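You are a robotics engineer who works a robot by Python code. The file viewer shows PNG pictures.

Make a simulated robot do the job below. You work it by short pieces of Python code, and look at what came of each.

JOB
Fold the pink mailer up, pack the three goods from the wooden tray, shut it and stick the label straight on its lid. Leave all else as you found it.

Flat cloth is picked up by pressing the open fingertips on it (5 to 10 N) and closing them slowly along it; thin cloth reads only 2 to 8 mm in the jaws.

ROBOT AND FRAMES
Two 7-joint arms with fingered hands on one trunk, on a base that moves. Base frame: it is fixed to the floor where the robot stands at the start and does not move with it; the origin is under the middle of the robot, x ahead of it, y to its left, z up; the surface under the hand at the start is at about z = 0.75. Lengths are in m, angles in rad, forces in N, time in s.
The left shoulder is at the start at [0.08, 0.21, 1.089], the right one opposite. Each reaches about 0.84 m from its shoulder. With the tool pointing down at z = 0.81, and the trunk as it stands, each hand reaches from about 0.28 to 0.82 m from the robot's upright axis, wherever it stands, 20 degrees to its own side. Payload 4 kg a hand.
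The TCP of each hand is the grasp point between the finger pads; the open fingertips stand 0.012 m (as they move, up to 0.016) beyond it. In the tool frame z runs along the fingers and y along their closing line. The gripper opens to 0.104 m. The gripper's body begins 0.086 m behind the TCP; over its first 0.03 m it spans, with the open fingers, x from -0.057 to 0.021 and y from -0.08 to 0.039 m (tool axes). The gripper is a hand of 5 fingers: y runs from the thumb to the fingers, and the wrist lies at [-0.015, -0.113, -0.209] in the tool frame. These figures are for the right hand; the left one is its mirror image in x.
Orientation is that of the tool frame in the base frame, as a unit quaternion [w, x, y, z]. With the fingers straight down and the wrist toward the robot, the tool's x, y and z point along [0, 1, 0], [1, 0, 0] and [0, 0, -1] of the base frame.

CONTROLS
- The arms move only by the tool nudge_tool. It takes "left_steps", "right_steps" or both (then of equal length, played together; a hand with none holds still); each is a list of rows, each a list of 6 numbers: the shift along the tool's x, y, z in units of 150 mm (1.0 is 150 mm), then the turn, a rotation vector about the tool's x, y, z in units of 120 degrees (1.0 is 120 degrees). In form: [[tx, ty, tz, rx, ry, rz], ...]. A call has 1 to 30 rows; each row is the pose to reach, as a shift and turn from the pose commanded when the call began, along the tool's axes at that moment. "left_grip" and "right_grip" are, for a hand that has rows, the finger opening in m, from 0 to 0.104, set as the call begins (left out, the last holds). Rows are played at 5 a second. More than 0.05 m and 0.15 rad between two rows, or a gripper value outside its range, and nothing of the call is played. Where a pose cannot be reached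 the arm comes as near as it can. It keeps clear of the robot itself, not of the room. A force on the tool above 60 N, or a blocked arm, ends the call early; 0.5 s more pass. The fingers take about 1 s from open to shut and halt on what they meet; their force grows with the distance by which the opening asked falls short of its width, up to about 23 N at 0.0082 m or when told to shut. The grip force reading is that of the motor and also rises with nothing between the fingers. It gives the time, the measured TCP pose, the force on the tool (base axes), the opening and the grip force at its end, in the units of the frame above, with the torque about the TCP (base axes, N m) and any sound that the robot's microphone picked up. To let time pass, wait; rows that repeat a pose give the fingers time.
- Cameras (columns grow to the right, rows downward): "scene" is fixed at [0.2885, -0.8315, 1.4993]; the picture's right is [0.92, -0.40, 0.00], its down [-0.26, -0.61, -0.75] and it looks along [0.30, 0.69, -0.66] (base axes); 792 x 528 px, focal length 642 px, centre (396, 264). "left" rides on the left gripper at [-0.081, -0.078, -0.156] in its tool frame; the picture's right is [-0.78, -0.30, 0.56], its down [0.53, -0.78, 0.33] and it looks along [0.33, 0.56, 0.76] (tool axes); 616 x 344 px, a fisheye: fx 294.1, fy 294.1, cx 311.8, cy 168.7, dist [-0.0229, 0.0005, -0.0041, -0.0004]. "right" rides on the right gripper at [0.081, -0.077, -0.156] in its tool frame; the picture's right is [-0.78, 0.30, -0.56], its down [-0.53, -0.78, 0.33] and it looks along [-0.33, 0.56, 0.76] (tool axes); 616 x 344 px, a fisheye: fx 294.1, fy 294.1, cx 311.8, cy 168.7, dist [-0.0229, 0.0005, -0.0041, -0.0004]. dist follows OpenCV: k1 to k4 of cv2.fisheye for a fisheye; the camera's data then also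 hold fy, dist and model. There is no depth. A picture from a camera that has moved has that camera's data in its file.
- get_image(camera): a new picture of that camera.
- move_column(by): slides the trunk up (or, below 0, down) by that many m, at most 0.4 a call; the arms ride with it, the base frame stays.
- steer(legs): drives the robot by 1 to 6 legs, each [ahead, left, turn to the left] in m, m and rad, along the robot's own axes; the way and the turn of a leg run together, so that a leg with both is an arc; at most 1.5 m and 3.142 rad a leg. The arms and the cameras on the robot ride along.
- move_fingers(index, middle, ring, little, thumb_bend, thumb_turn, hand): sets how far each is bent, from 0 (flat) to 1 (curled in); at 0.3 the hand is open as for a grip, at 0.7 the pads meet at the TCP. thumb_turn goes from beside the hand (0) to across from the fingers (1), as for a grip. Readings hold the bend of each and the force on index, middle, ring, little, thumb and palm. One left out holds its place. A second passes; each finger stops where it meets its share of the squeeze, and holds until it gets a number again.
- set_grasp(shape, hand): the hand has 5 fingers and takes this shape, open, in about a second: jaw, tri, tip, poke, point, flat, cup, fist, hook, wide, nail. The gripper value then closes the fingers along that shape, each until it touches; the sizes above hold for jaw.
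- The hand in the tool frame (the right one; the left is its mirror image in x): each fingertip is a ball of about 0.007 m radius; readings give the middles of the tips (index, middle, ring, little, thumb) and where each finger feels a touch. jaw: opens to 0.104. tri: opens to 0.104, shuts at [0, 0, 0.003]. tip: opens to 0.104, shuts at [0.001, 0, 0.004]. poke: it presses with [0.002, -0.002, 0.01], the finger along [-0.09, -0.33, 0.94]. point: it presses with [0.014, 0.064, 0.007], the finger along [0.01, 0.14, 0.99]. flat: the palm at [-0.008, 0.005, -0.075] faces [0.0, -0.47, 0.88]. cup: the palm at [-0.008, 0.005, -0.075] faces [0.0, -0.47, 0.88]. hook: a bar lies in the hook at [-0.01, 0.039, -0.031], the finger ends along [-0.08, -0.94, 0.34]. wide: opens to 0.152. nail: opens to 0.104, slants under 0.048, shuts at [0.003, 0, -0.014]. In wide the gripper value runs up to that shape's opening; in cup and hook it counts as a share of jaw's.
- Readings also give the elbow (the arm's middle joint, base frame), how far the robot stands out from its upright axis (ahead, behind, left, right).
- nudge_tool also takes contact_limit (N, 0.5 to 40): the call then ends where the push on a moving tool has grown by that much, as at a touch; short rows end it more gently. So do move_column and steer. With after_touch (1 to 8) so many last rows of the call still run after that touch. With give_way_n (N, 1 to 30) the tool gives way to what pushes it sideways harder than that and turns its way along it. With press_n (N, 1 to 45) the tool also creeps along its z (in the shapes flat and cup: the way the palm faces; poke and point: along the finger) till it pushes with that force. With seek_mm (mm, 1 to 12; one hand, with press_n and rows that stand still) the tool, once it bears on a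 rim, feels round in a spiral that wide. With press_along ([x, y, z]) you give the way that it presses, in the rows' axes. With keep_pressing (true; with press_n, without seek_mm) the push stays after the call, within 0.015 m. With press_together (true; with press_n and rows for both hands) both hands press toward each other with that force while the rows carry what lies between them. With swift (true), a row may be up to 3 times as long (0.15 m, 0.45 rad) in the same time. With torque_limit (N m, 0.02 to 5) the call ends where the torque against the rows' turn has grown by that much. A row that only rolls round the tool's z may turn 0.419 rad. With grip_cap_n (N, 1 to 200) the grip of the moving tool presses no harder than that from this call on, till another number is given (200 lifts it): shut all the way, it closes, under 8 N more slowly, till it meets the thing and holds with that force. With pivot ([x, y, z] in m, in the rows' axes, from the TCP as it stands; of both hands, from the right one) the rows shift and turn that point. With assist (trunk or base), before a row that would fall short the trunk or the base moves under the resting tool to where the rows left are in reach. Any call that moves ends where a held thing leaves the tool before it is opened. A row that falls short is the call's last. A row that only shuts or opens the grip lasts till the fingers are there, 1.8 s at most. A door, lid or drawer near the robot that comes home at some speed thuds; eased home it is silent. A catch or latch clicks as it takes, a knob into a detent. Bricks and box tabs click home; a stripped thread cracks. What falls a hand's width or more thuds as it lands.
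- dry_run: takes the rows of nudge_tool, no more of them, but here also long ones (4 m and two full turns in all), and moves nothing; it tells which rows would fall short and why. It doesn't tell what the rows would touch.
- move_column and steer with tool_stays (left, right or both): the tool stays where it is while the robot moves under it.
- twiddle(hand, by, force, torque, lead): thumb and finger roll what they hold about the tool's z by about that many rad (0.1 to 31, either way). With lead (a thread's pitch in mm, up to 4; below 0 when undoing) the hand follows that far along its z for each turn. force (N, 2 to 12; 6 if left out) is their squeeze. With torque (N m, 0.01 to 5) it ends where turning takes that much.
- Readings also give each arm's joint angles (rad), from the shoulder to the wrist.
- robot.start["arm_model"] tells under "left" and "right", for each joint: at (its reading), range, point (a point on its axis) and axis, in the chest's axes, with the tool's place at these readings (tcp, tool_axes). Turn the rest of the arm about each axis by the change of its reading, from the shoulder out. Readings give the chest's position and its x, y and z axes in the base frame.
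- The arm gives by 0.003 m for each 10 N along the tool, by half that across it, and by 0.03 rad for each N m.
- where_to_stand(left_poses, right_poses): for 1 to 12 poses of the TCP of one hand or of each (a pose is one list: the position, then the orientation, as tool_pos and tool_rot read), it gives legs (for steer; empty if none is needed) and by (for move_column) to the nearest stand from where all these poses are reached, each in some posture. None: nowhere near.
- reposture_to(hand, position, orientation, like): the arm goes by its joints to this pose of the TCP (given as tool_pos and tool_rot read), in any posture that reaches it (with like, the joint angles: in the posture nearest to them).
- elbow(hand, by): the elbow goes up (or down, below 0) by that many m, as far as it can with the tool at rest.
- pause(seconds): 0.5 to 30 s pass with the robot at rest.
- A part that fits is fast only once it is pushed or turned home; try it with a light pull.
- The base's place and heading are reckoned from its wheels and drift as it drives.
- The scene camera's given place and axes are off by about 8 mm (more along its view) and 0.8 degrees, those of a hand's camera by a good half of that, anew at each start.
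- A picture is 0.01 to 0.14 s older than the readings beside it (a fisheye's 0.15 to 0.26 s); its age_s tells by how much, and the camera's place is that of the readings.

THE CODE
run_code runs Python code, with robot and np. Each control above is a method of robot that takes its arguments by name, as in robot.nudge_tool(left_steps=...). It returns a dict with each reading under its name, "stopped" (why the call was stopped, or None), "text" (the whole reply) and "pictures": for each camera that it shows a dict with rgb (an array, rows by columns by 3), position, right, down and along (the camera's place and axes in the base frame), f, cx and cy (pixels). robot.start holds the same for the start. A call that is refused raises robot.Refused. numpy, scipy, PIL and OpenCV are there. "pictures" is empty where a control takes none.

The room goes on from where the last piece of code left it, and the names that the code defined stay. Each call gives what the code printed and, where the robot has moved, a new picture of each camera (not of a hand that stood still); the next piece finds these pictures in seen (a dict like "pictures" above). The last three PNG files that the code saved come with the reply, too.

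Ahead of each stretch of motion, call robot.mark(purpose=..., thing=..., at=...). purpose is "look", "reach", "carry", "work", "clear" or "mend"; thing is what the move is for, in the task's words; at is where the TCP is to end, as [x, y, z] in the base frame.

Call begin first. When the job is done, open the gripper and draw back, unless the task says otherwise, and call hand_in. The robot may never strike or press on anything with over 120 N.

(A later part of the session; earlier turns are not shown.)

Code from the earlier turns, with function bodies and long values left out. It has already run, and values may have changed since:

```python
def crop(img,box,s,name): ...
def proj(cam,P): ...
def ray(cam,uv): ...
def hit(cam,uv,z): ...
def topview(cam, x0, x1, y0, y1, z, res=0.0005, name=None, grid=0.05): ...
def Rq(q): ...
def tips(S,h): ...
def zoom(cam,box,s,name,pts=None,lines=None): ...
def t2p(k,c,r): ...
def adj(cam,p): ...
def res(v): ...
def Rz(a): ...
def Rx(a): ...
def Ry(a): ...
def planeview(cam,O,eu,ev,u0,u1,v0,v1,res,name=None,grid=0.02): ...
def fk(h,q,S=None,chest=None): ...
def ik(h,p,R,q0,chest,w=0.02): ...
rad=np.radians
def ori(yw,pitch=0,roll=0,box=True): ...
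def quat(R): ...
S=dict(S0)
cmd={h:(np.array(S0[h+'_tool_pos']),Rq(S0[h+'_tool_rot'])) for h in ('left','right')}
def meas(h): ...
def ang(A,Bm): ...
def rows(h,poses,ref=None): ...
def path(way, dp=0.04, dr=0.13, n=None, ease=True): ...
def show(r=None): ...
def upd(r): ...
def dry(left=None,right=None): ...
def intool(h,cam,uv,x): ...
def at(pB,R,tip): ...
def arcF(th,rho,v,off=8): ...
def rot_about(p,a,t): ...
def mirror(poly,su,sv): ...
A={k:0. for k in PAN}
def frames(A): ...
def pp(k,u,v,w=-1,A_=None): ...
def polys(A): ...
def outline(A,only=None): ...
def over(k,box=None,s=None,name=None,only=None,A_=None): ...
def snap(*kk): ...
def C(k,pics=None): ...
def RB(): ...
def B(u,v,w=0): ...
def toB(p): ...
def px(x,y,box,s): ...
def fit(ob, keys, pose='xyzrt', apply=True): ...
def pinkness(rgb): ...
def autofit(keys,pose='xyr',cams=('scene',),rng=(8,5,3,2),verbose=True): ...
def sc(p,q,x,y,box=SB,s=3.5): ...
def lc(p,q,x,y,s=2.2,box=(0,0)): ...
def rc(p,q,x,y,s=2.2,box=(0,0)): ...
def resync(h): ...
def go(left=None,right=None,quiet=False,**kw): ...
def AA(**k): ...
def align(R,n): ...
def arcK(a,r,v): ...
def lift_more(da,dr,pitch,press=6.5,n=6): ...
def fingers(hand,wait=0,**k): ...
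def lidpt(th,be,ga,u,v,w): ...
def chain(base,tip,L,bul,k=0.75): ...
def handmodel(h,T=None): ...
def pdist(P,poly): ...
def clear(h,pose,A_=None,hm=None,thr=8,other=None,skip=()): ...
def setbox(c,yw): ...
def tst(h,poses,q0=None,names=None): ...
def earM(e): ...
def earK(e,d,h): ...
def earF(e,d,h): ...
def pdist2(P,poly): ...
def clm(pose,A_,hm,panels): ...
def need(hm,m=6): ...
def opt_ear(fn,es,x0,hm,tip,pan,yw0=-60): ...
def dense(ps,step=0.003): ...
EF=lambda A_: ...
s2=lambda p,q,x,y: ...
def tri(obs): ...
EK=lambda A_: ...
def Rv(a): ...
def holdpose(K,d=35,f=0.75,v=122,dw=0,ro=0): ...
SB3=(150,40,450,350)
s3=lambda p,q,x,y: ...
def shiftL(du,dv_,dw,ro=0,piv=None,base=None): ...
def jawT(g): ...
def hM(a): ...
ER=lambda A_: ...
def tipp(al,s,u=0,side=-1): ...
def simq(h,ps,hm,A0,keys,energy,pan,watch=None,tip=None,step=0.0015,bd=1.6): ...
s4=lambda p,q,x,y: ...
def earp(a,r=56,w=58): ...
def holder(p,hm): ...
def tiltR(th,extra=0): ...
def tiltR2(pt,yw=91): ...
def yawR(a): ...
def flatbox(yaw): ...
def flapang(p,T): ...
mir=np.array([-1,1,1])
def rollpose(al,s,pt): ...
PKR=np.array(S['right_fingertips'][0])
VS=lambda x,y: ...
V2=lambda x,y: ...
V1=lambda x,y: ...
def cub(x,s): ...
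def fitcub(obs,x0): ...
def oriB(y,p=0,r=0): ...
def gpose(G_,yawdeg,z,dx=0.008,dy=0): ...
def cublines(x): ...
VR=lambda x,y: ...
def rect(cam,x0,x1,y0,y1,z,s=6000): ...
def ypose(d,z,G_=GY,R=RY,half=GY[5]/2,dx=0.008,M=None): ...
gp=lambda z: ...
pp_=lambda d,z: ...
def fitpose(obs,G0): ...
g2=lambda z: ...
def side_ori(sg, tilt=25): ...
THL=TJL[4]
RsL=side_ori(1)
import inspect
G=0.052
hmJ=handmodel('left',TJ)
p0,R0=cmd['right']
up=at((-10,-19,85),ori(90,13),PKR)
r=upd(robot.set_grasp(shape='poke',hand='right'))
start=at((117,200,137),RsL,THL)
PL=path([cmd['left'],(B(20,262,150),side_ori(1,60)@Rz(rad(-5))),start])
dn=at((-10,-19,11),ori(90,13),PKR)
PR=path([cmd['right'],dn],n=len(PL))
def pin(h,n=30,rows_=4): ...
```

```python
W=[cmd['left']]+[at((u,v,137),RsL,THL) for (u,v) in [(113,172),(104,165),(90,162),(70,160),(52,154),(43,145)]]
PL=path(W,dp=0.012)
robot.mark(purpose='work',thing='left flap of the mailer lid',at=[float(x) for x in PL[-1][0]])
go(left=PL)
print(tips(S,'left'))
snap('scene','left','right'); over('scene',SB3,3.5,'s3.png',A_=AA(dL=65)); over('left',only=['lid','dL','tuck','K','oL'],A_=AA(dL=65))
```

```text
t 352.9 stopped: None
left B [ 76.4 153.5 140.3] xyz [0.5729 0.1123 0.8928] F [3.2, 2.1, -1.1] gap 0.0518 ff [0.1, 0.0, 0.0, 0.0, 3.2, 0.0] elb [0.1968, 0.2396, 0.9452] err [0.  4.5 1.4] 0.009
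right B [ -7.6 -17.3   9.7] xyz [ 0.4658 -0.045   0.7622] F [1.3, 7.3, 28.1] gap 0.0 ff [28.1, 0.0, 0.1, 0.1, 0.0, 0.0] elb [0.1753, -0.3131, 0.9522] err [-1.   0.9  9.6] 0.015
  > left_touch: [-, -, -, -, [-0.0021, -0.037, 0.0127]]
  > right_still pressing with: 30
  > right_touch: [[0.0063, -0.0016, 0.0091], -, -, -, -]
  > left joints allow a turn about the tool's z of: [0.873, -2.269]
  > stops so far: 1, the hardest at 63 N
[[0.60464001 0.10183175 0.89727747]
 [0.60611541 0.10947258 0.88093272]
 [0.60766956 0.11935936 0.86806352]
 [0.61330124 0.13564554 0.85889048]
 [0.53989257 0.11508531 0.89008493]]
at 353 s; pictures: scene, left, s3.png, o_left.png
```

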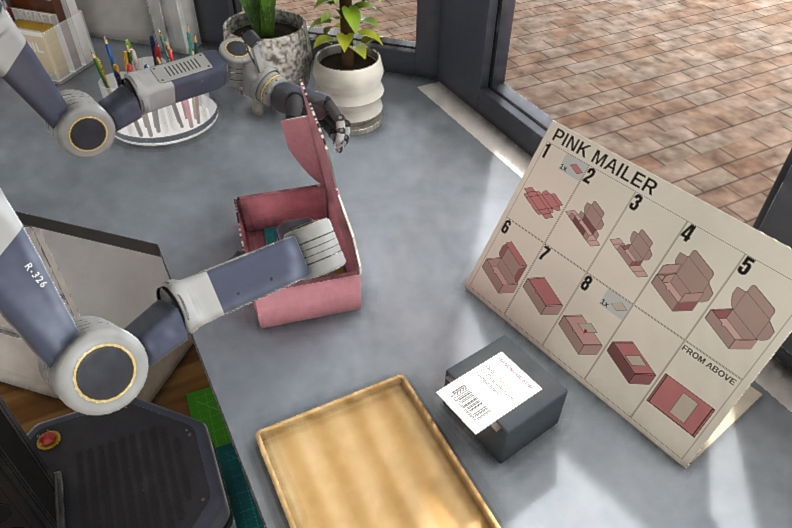

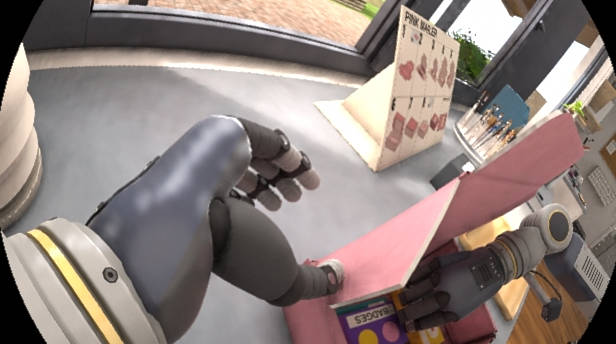

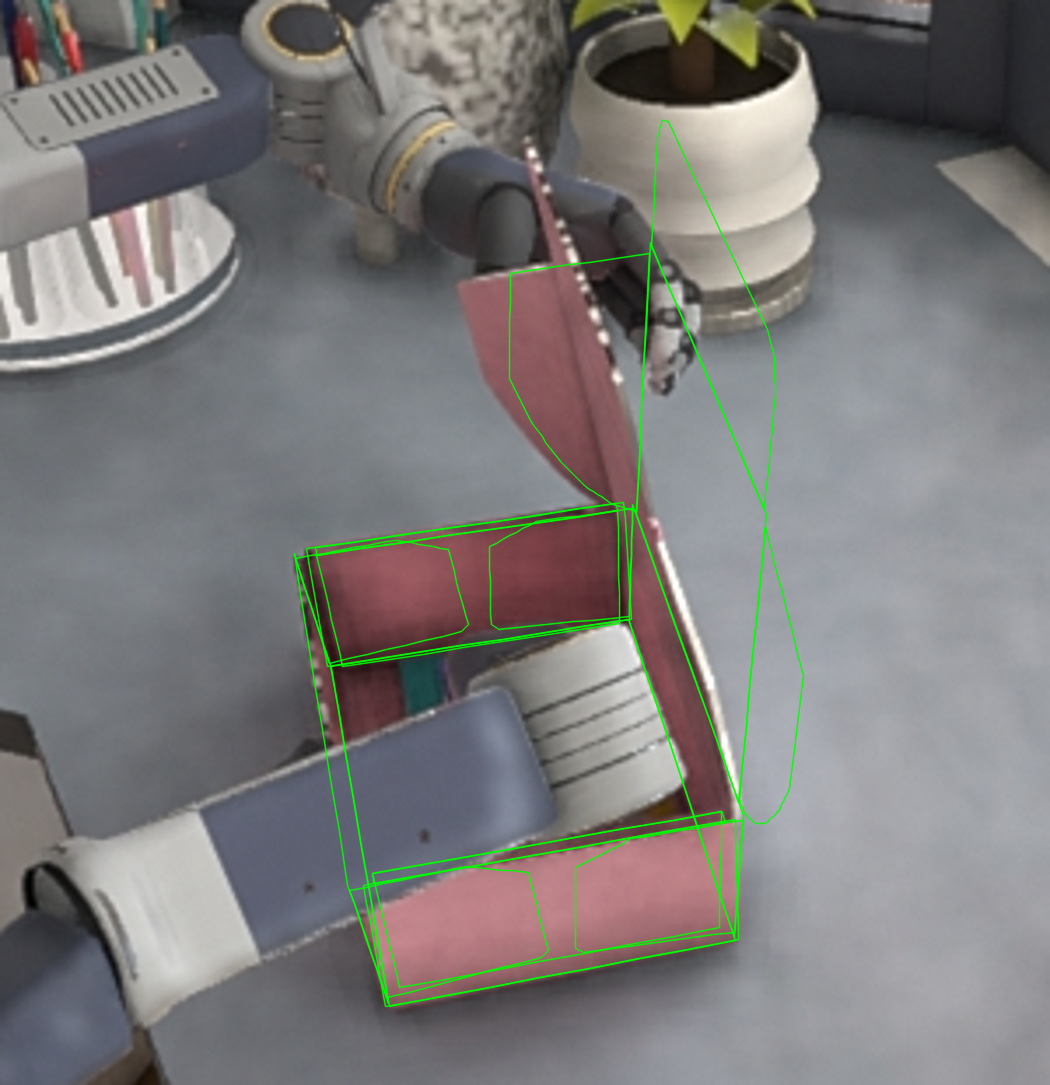

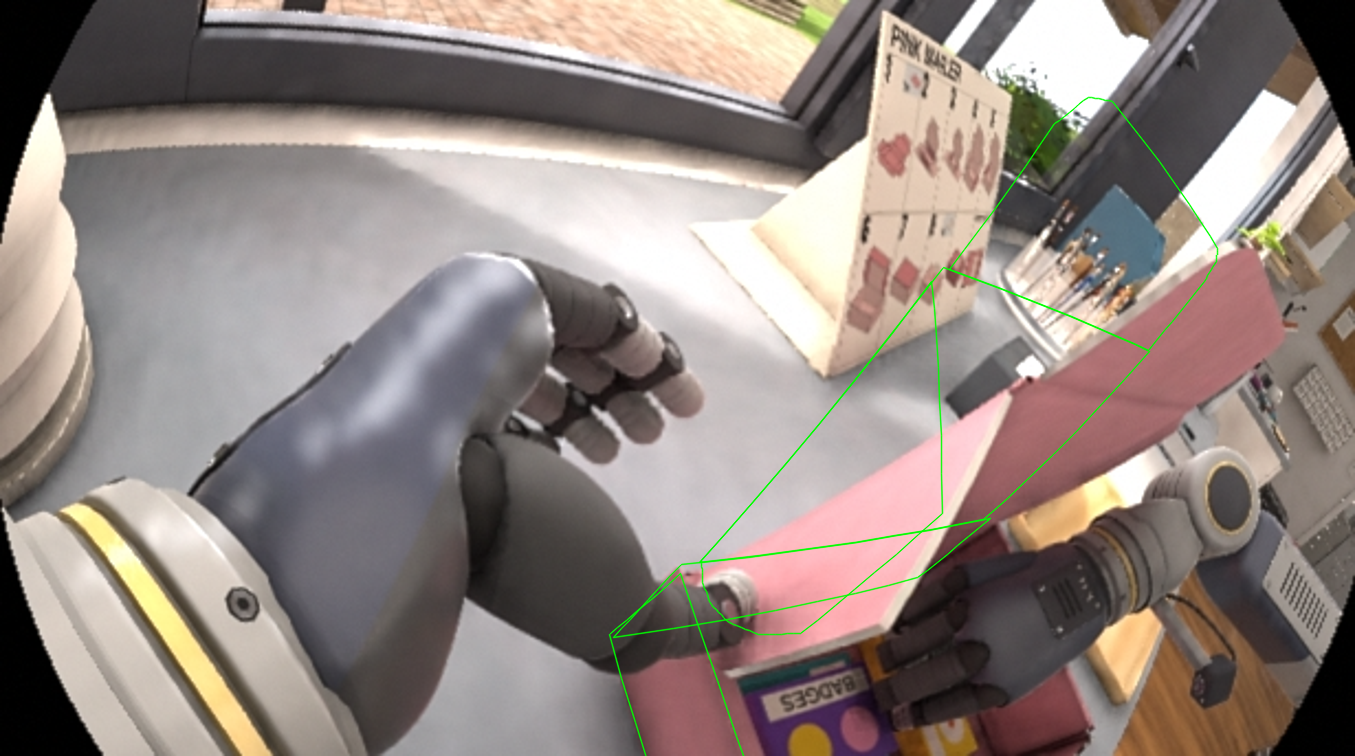

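```python
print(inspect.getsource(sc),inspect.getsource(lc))
def s3(x,y): return px(x,y,SB3,3.5)
def l22(x,y): return px(x,y,(0,0,616,344),2.2)
ob=[('scene','dL',(279,179),s3(458,286)),('scene','dL',(221,179),s3(485,380)),('scene','tuck',(378,90),s3(528,140)),('scene','tuck',(378,-90),s3(617,380)),
    ('left','dL',(279,179),l22(888,632)),('left','dL',(221,179),l22(728,676)),('left','dL',(302,112),l22(1006,395))]
fit(ob,['lid','dL','tuck'],pose='')
over('scene',SB3,3.5,'s3.png'); over('left',only=['lid','dL','tuck','K','oL'])
print(toB(tips(S,'left')))
```

```text
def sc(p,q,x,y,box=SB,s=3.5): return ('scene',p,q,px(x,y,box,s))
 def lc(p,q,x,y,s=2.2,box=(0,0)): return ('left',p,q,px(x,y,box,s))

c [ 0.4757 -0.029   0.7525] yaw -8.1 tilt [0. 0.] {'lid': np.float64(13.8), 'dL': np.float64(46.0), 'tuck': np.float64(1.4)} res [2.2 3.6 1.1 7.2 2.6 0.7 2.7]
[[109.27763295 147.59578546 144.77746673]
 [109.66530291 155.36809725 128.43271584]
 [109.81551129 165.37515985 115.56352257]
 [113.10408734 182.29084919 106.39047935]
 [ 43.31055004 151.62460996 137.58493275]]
at 353 s; pictures: s3.png, o_left.png
```

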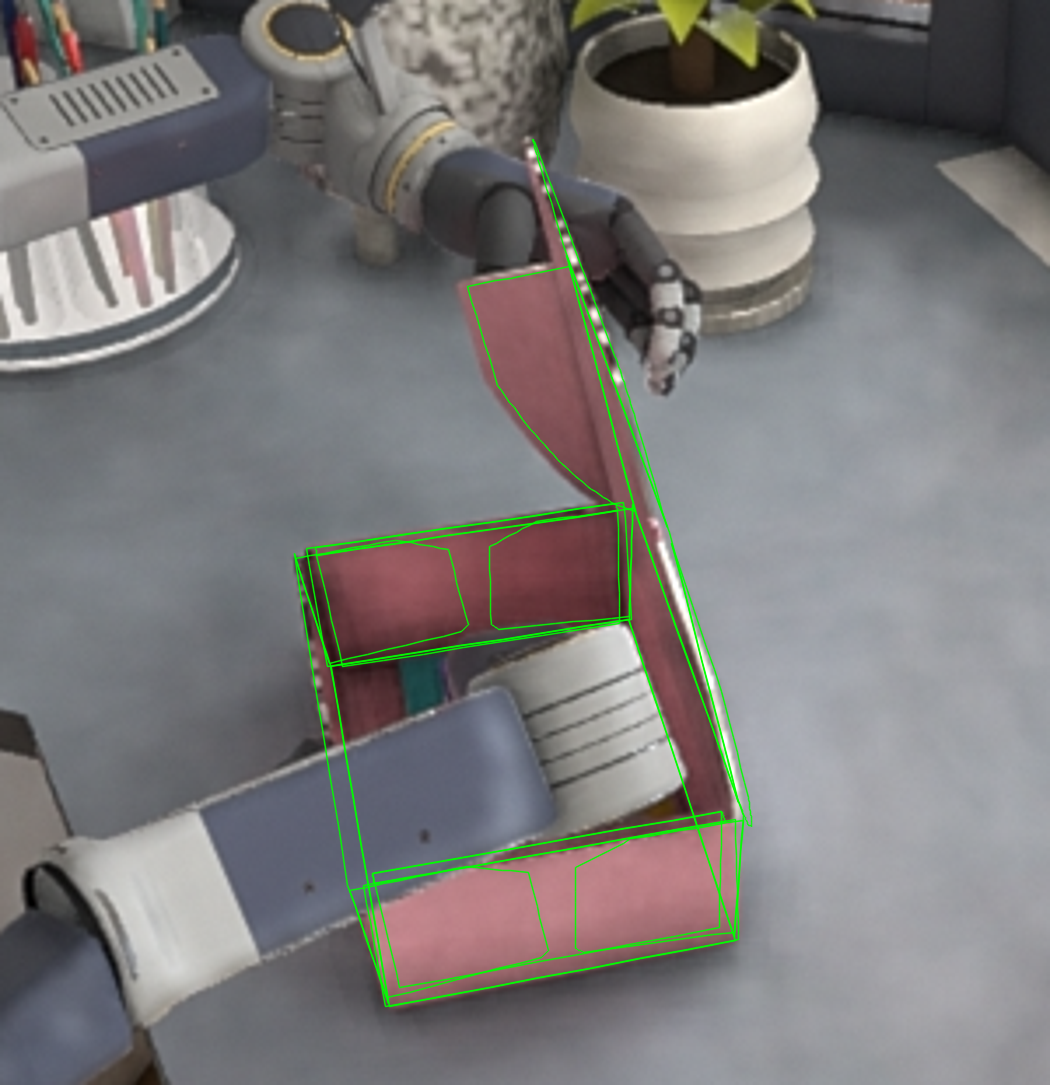

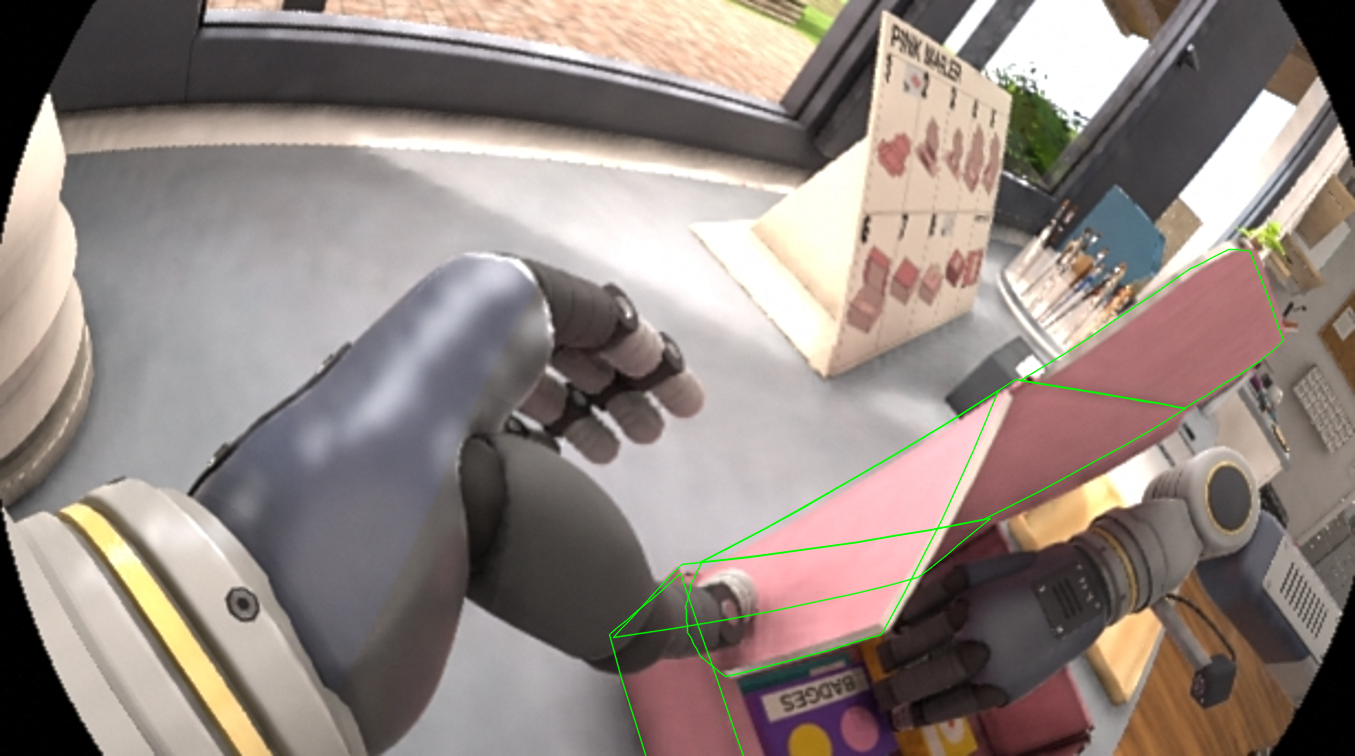

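```python
resync('left'); cmd['left']=(cmd['left'][0],RsL)
W=[cmd['left']]+[at((u,v,137),RsL,THL) for (u,v) in [(39,138),(37,122),(38,104)]]
PL=path(W,dp=0.012)
robot.mark(purpose='work',thing='left flap of the mailer lid',at=[float(x) for x in PL[-1][0]])
go(left=PL)
print(toB(tips(S,'left')))
snap('scene','left'); over('scene',SB3,3.5,'s3.png',A_=AA(dL=105,lid=0)); over('left',only=['lid','dL','tuck','K','oL'],A_=AA(dL=105,lid=0))
```

```text
t 354.8 stopped: None
left B [ 72.8 107.5 138.6] xyz [0.5629 0.0673 0.8911] F [-0.5, 2.9, 0.7] gap 0.0532 ff [0.0, 0.0, 0.1, 0.0, 2.5, 0.0] elb [0.1847, 0.228, 0.9388] err [ 0.7 -0.6 -0.3] 0.009
right B [ -7.5 -17.1   9.7] xyz [ 0.4659 -0.0448  0.7622] F [3.3, 7.2, 29.1] gap 0.0 ff [29.2, 0.0, 0.0, 0.0, 0.0, 0.0] elb [0.1768, -0.3115, 0.9542] err [-0.9  1.1  9.6] 0.016
  > left_touch: [-, -, -, -, [-0.0043, -0.0346, 0.0099]]
  > right_still pressing with: 30
  > right_touch: [[0.006, -0.0024, 0.0087], -, -, -, -]
  > left joints allow a turn about the tool's z of: [1.047, -2.269]
  > stops so far: 1, the hardest at 63 N
[[105.70614509 101.69118653 143.07887478]
 [106.07586422 109.41164199 126.70915043]
 [106.20726762 119.37766633 113.80794537]
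 [109.47068147 136.26786456 104.57911371]
 [ 37.32828345 104.25844476 137.36160068]]
at 355 s; pictures: scene, left, s3.png, o_left.png
```

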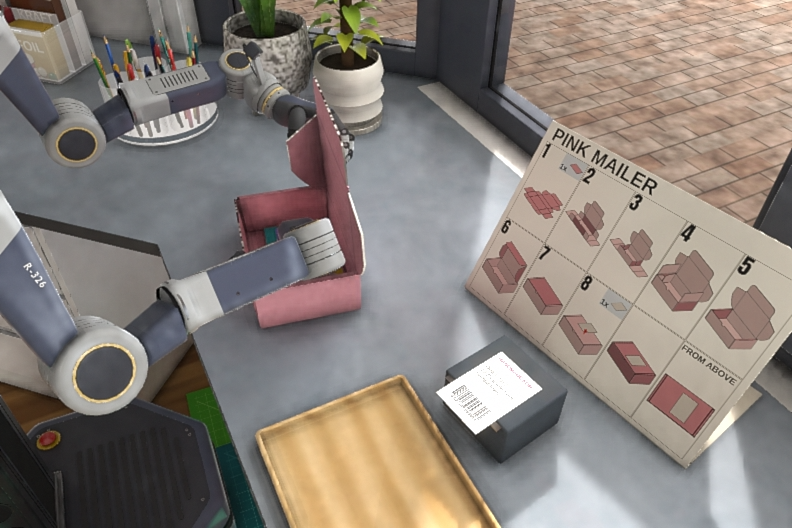

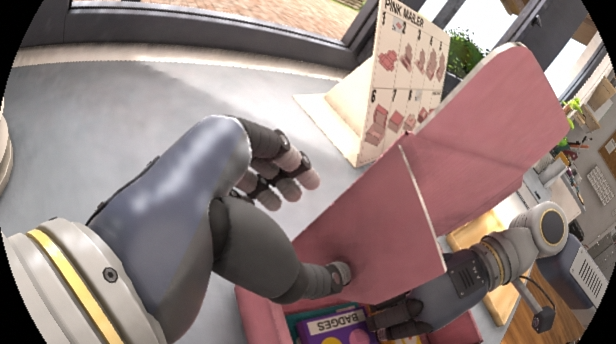

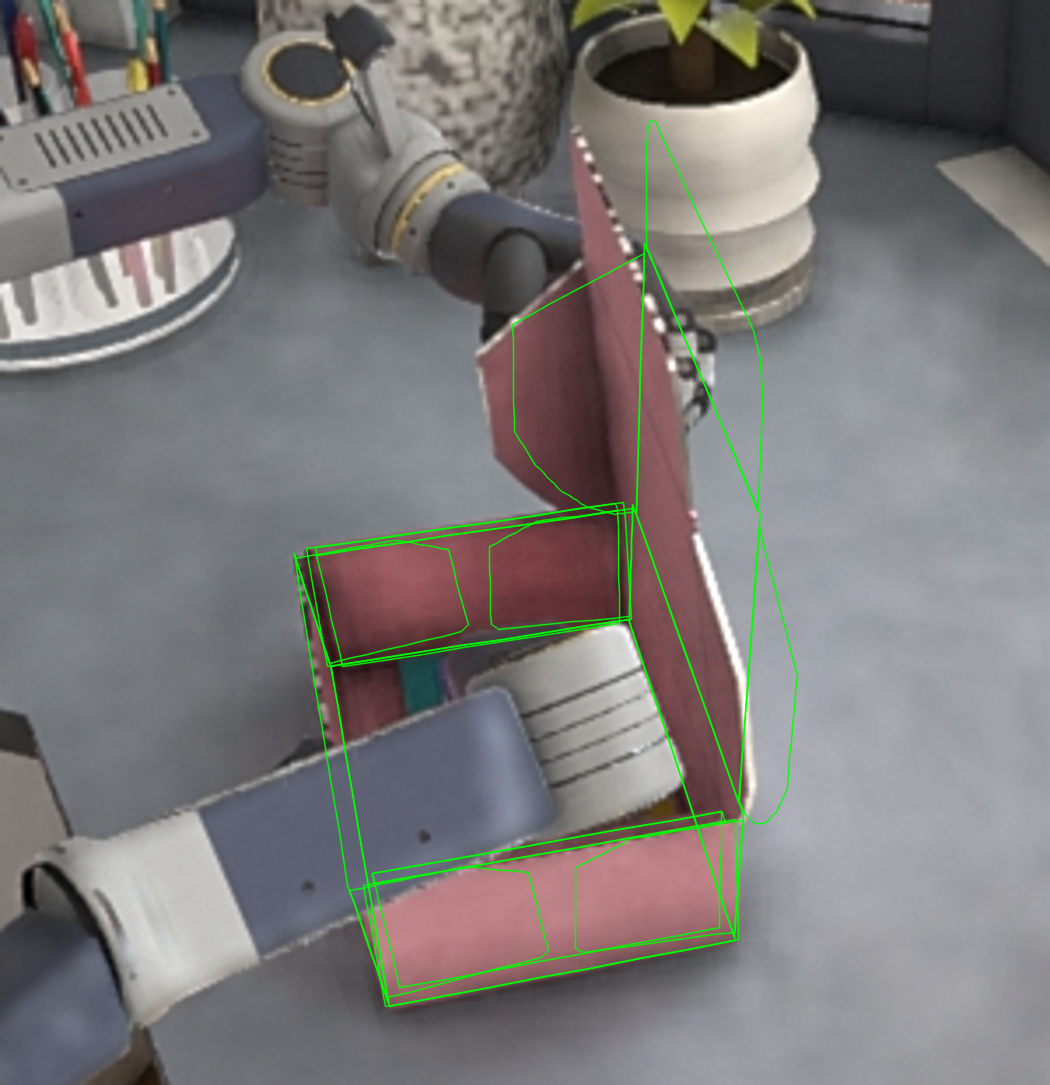

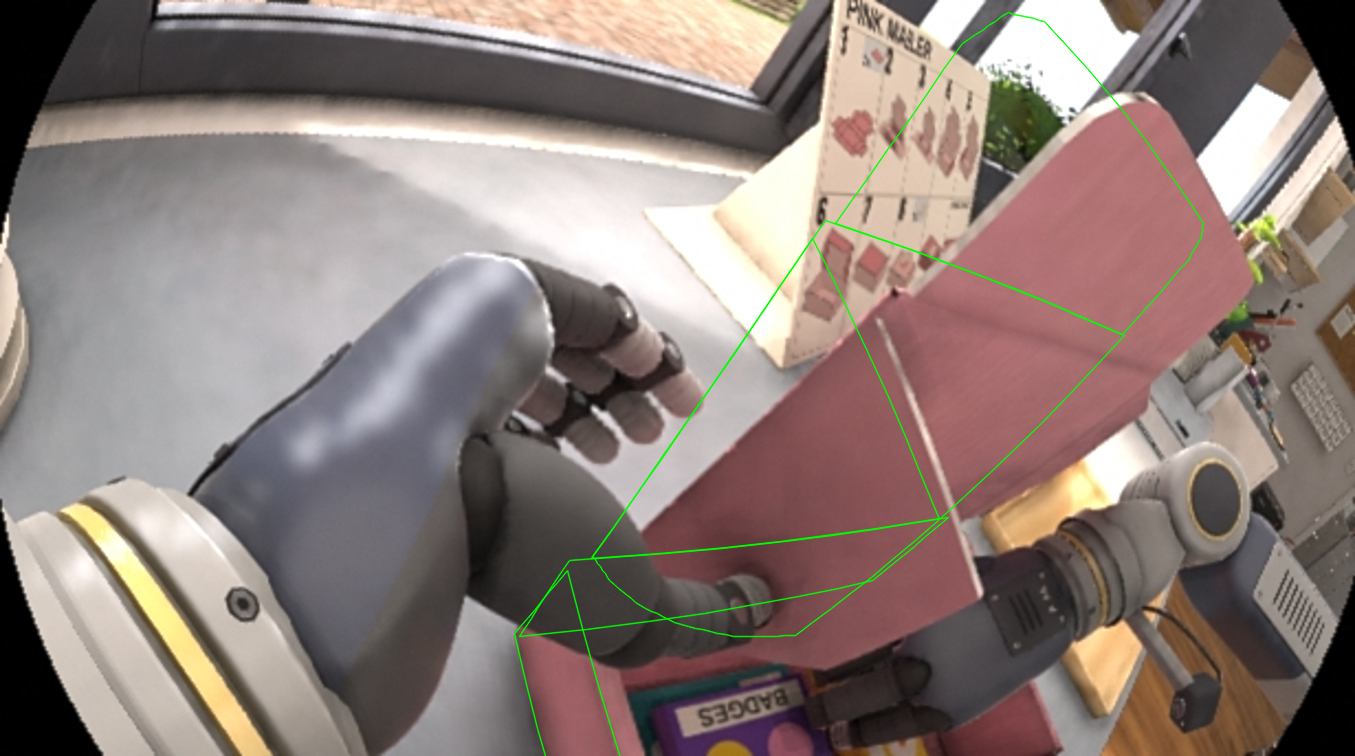

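```python
ob=[('scene','dL',(279,179),s3(477,354)),('scene','dL',(221,179),s3(493,455)),('scene','tuck',(378,90),s3(577,130)),
    ('left','dL',(279,179),l22(980,597)),('left','dL',(221,179),l22(828,668)),('left','dL',(302,112),l22(880,318))]
A['dL']=110
fit(ob,['lid','dL'],pose='')
def loc(panel,pB,A_=None): return (np.c_[np.atleast_2d(pB),np.ones(len(np.atleast_2d(pB)))]@np.linalg.inv(frames(A_ or A)[panel]).T)[:,:3]
print(loc('dL',toB(tips(S,'left'))).round(1)); print(loc('lid',toB(tips(S,'left'))).round(1))
over('left',only=['lid','dL','tuck','K','oL'])
for gap in (0.03,0.02,0.017,0.014):
    T=jawT(gap)*mir; hm=handmodel('left',T); ps=(B(82,66,138.7),RsL)
    print(gap,toB(ps[0]+T@RsL.T).round(0).tolist())
    for d in (150,155,160,165): print('   ',d,clear('left',ps,A_=AA(dL=d,lid=0),hm=hm,thr=4))
```

```text
c [ 0.4757 -0.029   0.7525] yaw -8.1 tilt [0. 0.] {'lid': np.float64(10.0), 'dL': np.float64(115.3)} res [3.  4.8 3.6 7.3 8.3 7.6]
[[220.9  91.3  20.2]
 [204.5  89.2  12.7]
 [191.7  85.9   3.2]
 [182.2  76.6 -11.1]
 [222.  152.2 -11.5]]
[[220.9 101.7 -28.7]
 [204.5 109.4 -27.5]
 [191.7 119.4 -26.3]
 [182.2 136.3 -28.7]
 [222.  104.3  39.9]]
0.03 [[104.0, 59.0, 142.0], [104.0, 66.0, 126.0], [105.0, 76.0, 113.0], [106.0, 95.0, 106.0], [59.0, 62.0, 137.0]]
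    150 th2/dL:-8
    155 th2/dL:-3
    160 th2/dL:2
    165 
0.02 [[99.0, 59.0, 142.0], [99.0, 66.0, 127.0], [100.0, 76.0, 114.0], [101.0, 95.0, 106.0], [64.0, 62.0, 137.0]]
    150 th2/dL:-7 idx2/lid:1 mid2/lid:2
    155 th2/dL:-7 idx2/lid:1 mid2/lid:2
    160 th2/dL:-2 idx2/lid:1 mid2/lid:2
    165 idx2/lid:1 mid2/lid:2 th2/dL:3
0.017 [[98.0, 59.0, 142.0], [97.0, 66.0, 127.0], [98.0, 76.0, 114.0], [100.0, 95.0, 106.0], [66.0, 62.0, 137.0]]
    150 th2/dL:-8 idx2/lid:0 mid2/lid:1 ring2/lid:3
    155 th2/dL:-8 idx2/lid:0 mid2/lid:1 ring2/lid:3
    160 th2/dL:-4 idx2/lid:0 mid2/lid:1 ring2/lid:3
    165 idx2/lid:0 mid2/lid:1 th2/dL:1 ring2/lid:3
0.014 [[96.0, 59.0, 142.0], [96.0, 66.0, 127.0], [97.0, 77.0, 114.0], [98.0, 95.0, 106.0], [67.0, 63.0, 137.0]]
    150 th2/dL:-10 idx2/lid:-2 mid2/lid:-1 ring2/lid:1 lit2/lid:3
    155 th2/dL:-8 idx2/lid:-2 mid2/lid:-1 ring2/lid:1 lit2/lid:3
    160 th2/dL:-5 idx2/lid:-2 mid2/lid:-1 ring2/lid:1 lit2/lid:3
    165 idx2/lid:-2 mid2/lid:-1 th2/dL:0 ring2/lid:1 lit2/lid:3
at 355 s; pictures: o_left.png
```

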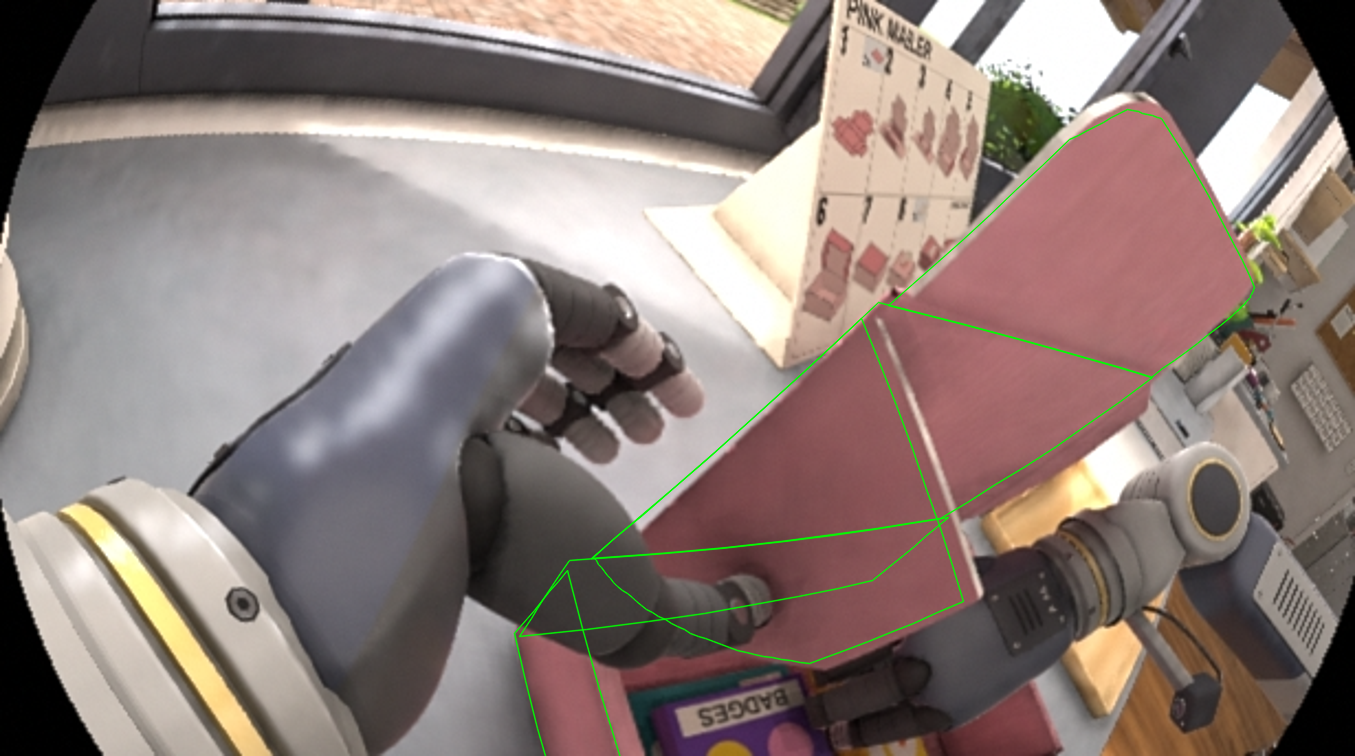

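```python
W=[cmd['left']]+[at((u,v,137),RsL,THL) for (u,v) in [(39,90),(42,79)]]
PL=path(W,dp=0.012)
robot.mark(purpose='work',thing='left flap of the mailer lid',at=[float(x) for x in B(81,66,139)])
go(left=PL)
print(toB(tips(S,'left')).round(1))
PL=path([cmd['left'],(B(81,67,139),RsL)],n=5)
go(left=PL,left_grip=0.02)
print(toB(tips(S,'left')).round(1))
snap('scene','left'); over('scene',SB3,3.5,'s3.png',A_=AA(dL=160,lid=0)); over('left',only=['lid','dL','tuck','K','oL'],A_=AA(dL=160,lid=0))
```

```text
t 356.1 stopped: None
left B [ 78.6  82.3 139.5] xyz [0.5651 0.0415 0.892 ] F [-0.3, 2.4, 0.0] gap 0.0523 ff [0.0, 0.1, 0.1, 0.0, 1.8, 0.0] elb [0.1811, 0.2192, 0.9372] err [ 2.5 -1.1  0.6] 0.008
right B [ -7.5 -17.1   9.7] xyz [ 0.4659 -0.0448  0.7622] F [1.9, 7.2, 29.9] gap 0.0 ff [29.3, 0.1, 0.1, 0.0, 0.0, 0.1] elb [0.1768, -0.3115, 0.9542] err [-0.9  1.1  9.6] 0.016
  > left_touch: [-, -, -, -, [-0.0014, -0.0295, 0.0074]]
  > right_still pressing with: 30
  > right_touch: [[0.0064, -0.0014, 0.0077], -, -, -, -]
  > left joints allow a turn about the tool's z of: [1.047, -2.269]
  > stops so far: 1, the hardest at 63 N
[[111.5  76.4 144. ]
 [111.9  84.1 127.6]
 [112.1  94.  114.7]
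 [115.4 110.9 105.5]
 [ 44.7  79.4 137.5]]
t 357.6 stopped: None
left B [ 81.4  64.  138.7] xyz [0.5653 0.023  0.8912] F [-1.0, 0.3, -0.4] gap 0.0286 ff [0.0, 0.1, 0.0, 0.1, 1.4, 0.0] elb [0.179, 0.2186, 0.9374] err [0. 0. 0.] 0.008
right B [ -7.5 -17.2   9.7] xyz [ 0.4659 -0.0449  0.7622] F [2.0, 8.3, 30.8] gap 0.0 ff [29.3, 0.0, 0.0, 0.0, 0.0, 0.1] elb [0.1768, -0.3115, 0.9542] err [-0.9  1.   9.6] 0.016
  > left_touch: [-, -, -, -, [-0.0001, -0.0129, 0.0031]]
  > right_still pressing with: 30
  > right_touch: [[0.0058, -0.0016, 0.0091], -, -, -, -]
  > left joints allow a turn about the tool's z of: [1.047, -2.269]
  > stops so far: 1, the hardest at 63 N
[[ 97.5  58.7 143.1]
 [100.3  66.5 127.7]
 [ 97.2  75.2 112.9]
 [ 99.9  93.6 104.9]
 [ 62.8  64.1 137.5]]
at 358 s; pictures: scene, left, s3.png, o_left.png
```

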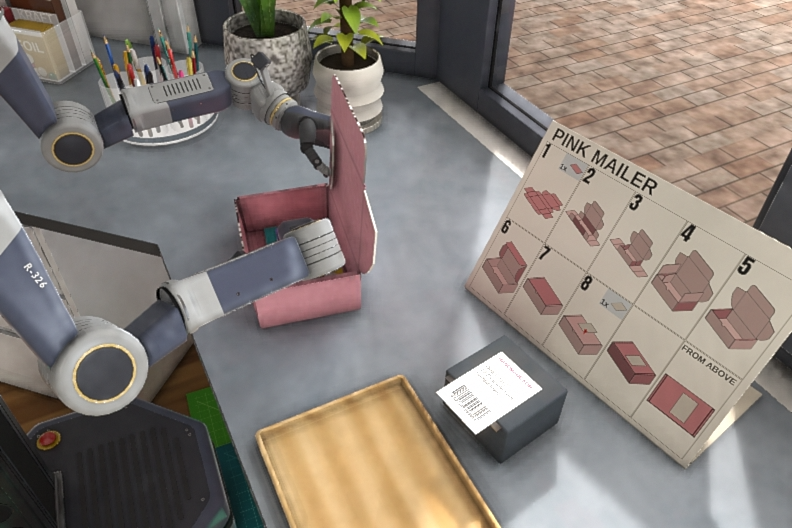

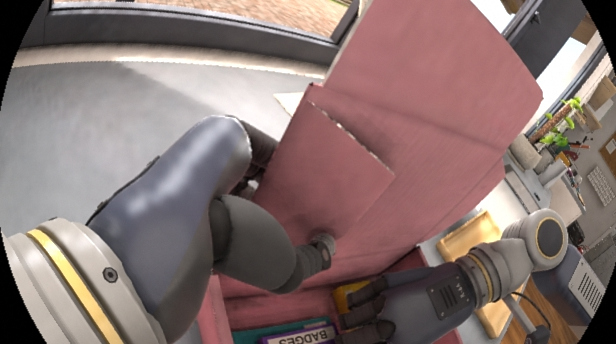

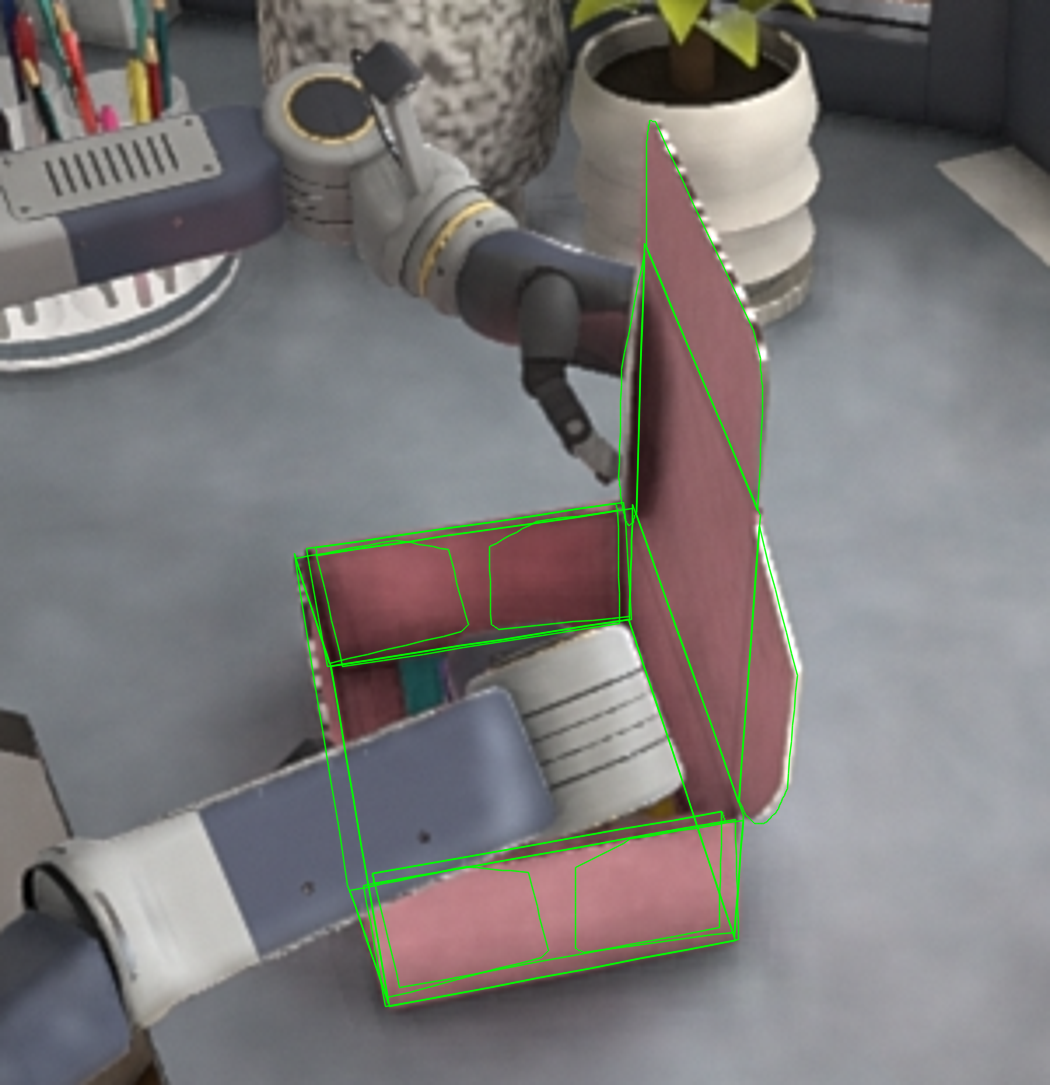

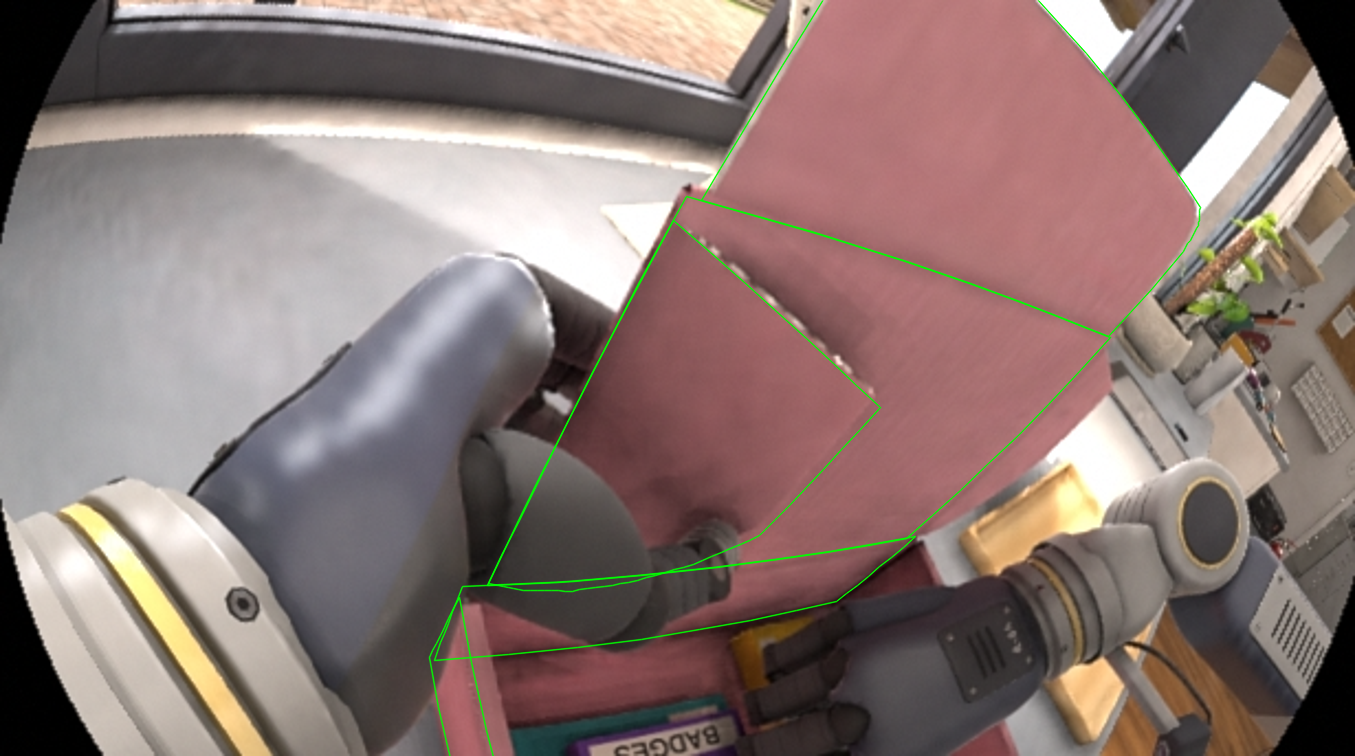

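```python
A.update(dL=162,lid=0)
zoom(C('scene'),(310,70,370,200),9,'z.png',lines=outline(A,['dL','lid']))
zoom(C('scene'),(310,70,370,200),9,'z2.png')
for d in (155,160,165,170):
    M=frames(AA(dL=d))
    print(d,[ (np.round((proj(C('scene'),B(*(M['dL']@np.array([s_,179,0,1]))[:3]))-[310,70]+0.5)*9),np.round((proj(C('left'),B(*(M['dL']@np.array([s_,179,0,1]))[:3]))+0.5)*2.2)) for s_ in (279,221)])
print(loc('lid',toB(tips(S,'left'))).round(1))
```

```text
155 [(array([130., 676.]), array([884., 421.])), (array([124., 953.]), array([760., 549.]))]
160 [(array([163., 680.]), array([879., 404.])), (array([156., 957.]), array([759., 533.]))]
165 [(array([196., 683.]), array([872., 388.])), (array([188., 959.]), array([756., 517.]))]
170 [(array([229., 685.]), array([864., 372.])), (array([220., 961.]), array([752., 501.]))]
[[224.   58.7  -8.6]
 [209.   66.5 -12.5]
 [193.9  75.2 -10.5]
 [186.2  93.6 -13.8]
 [215.9  64.1  25.6]]
at 358 s; pictures: z.png, z2.png
```

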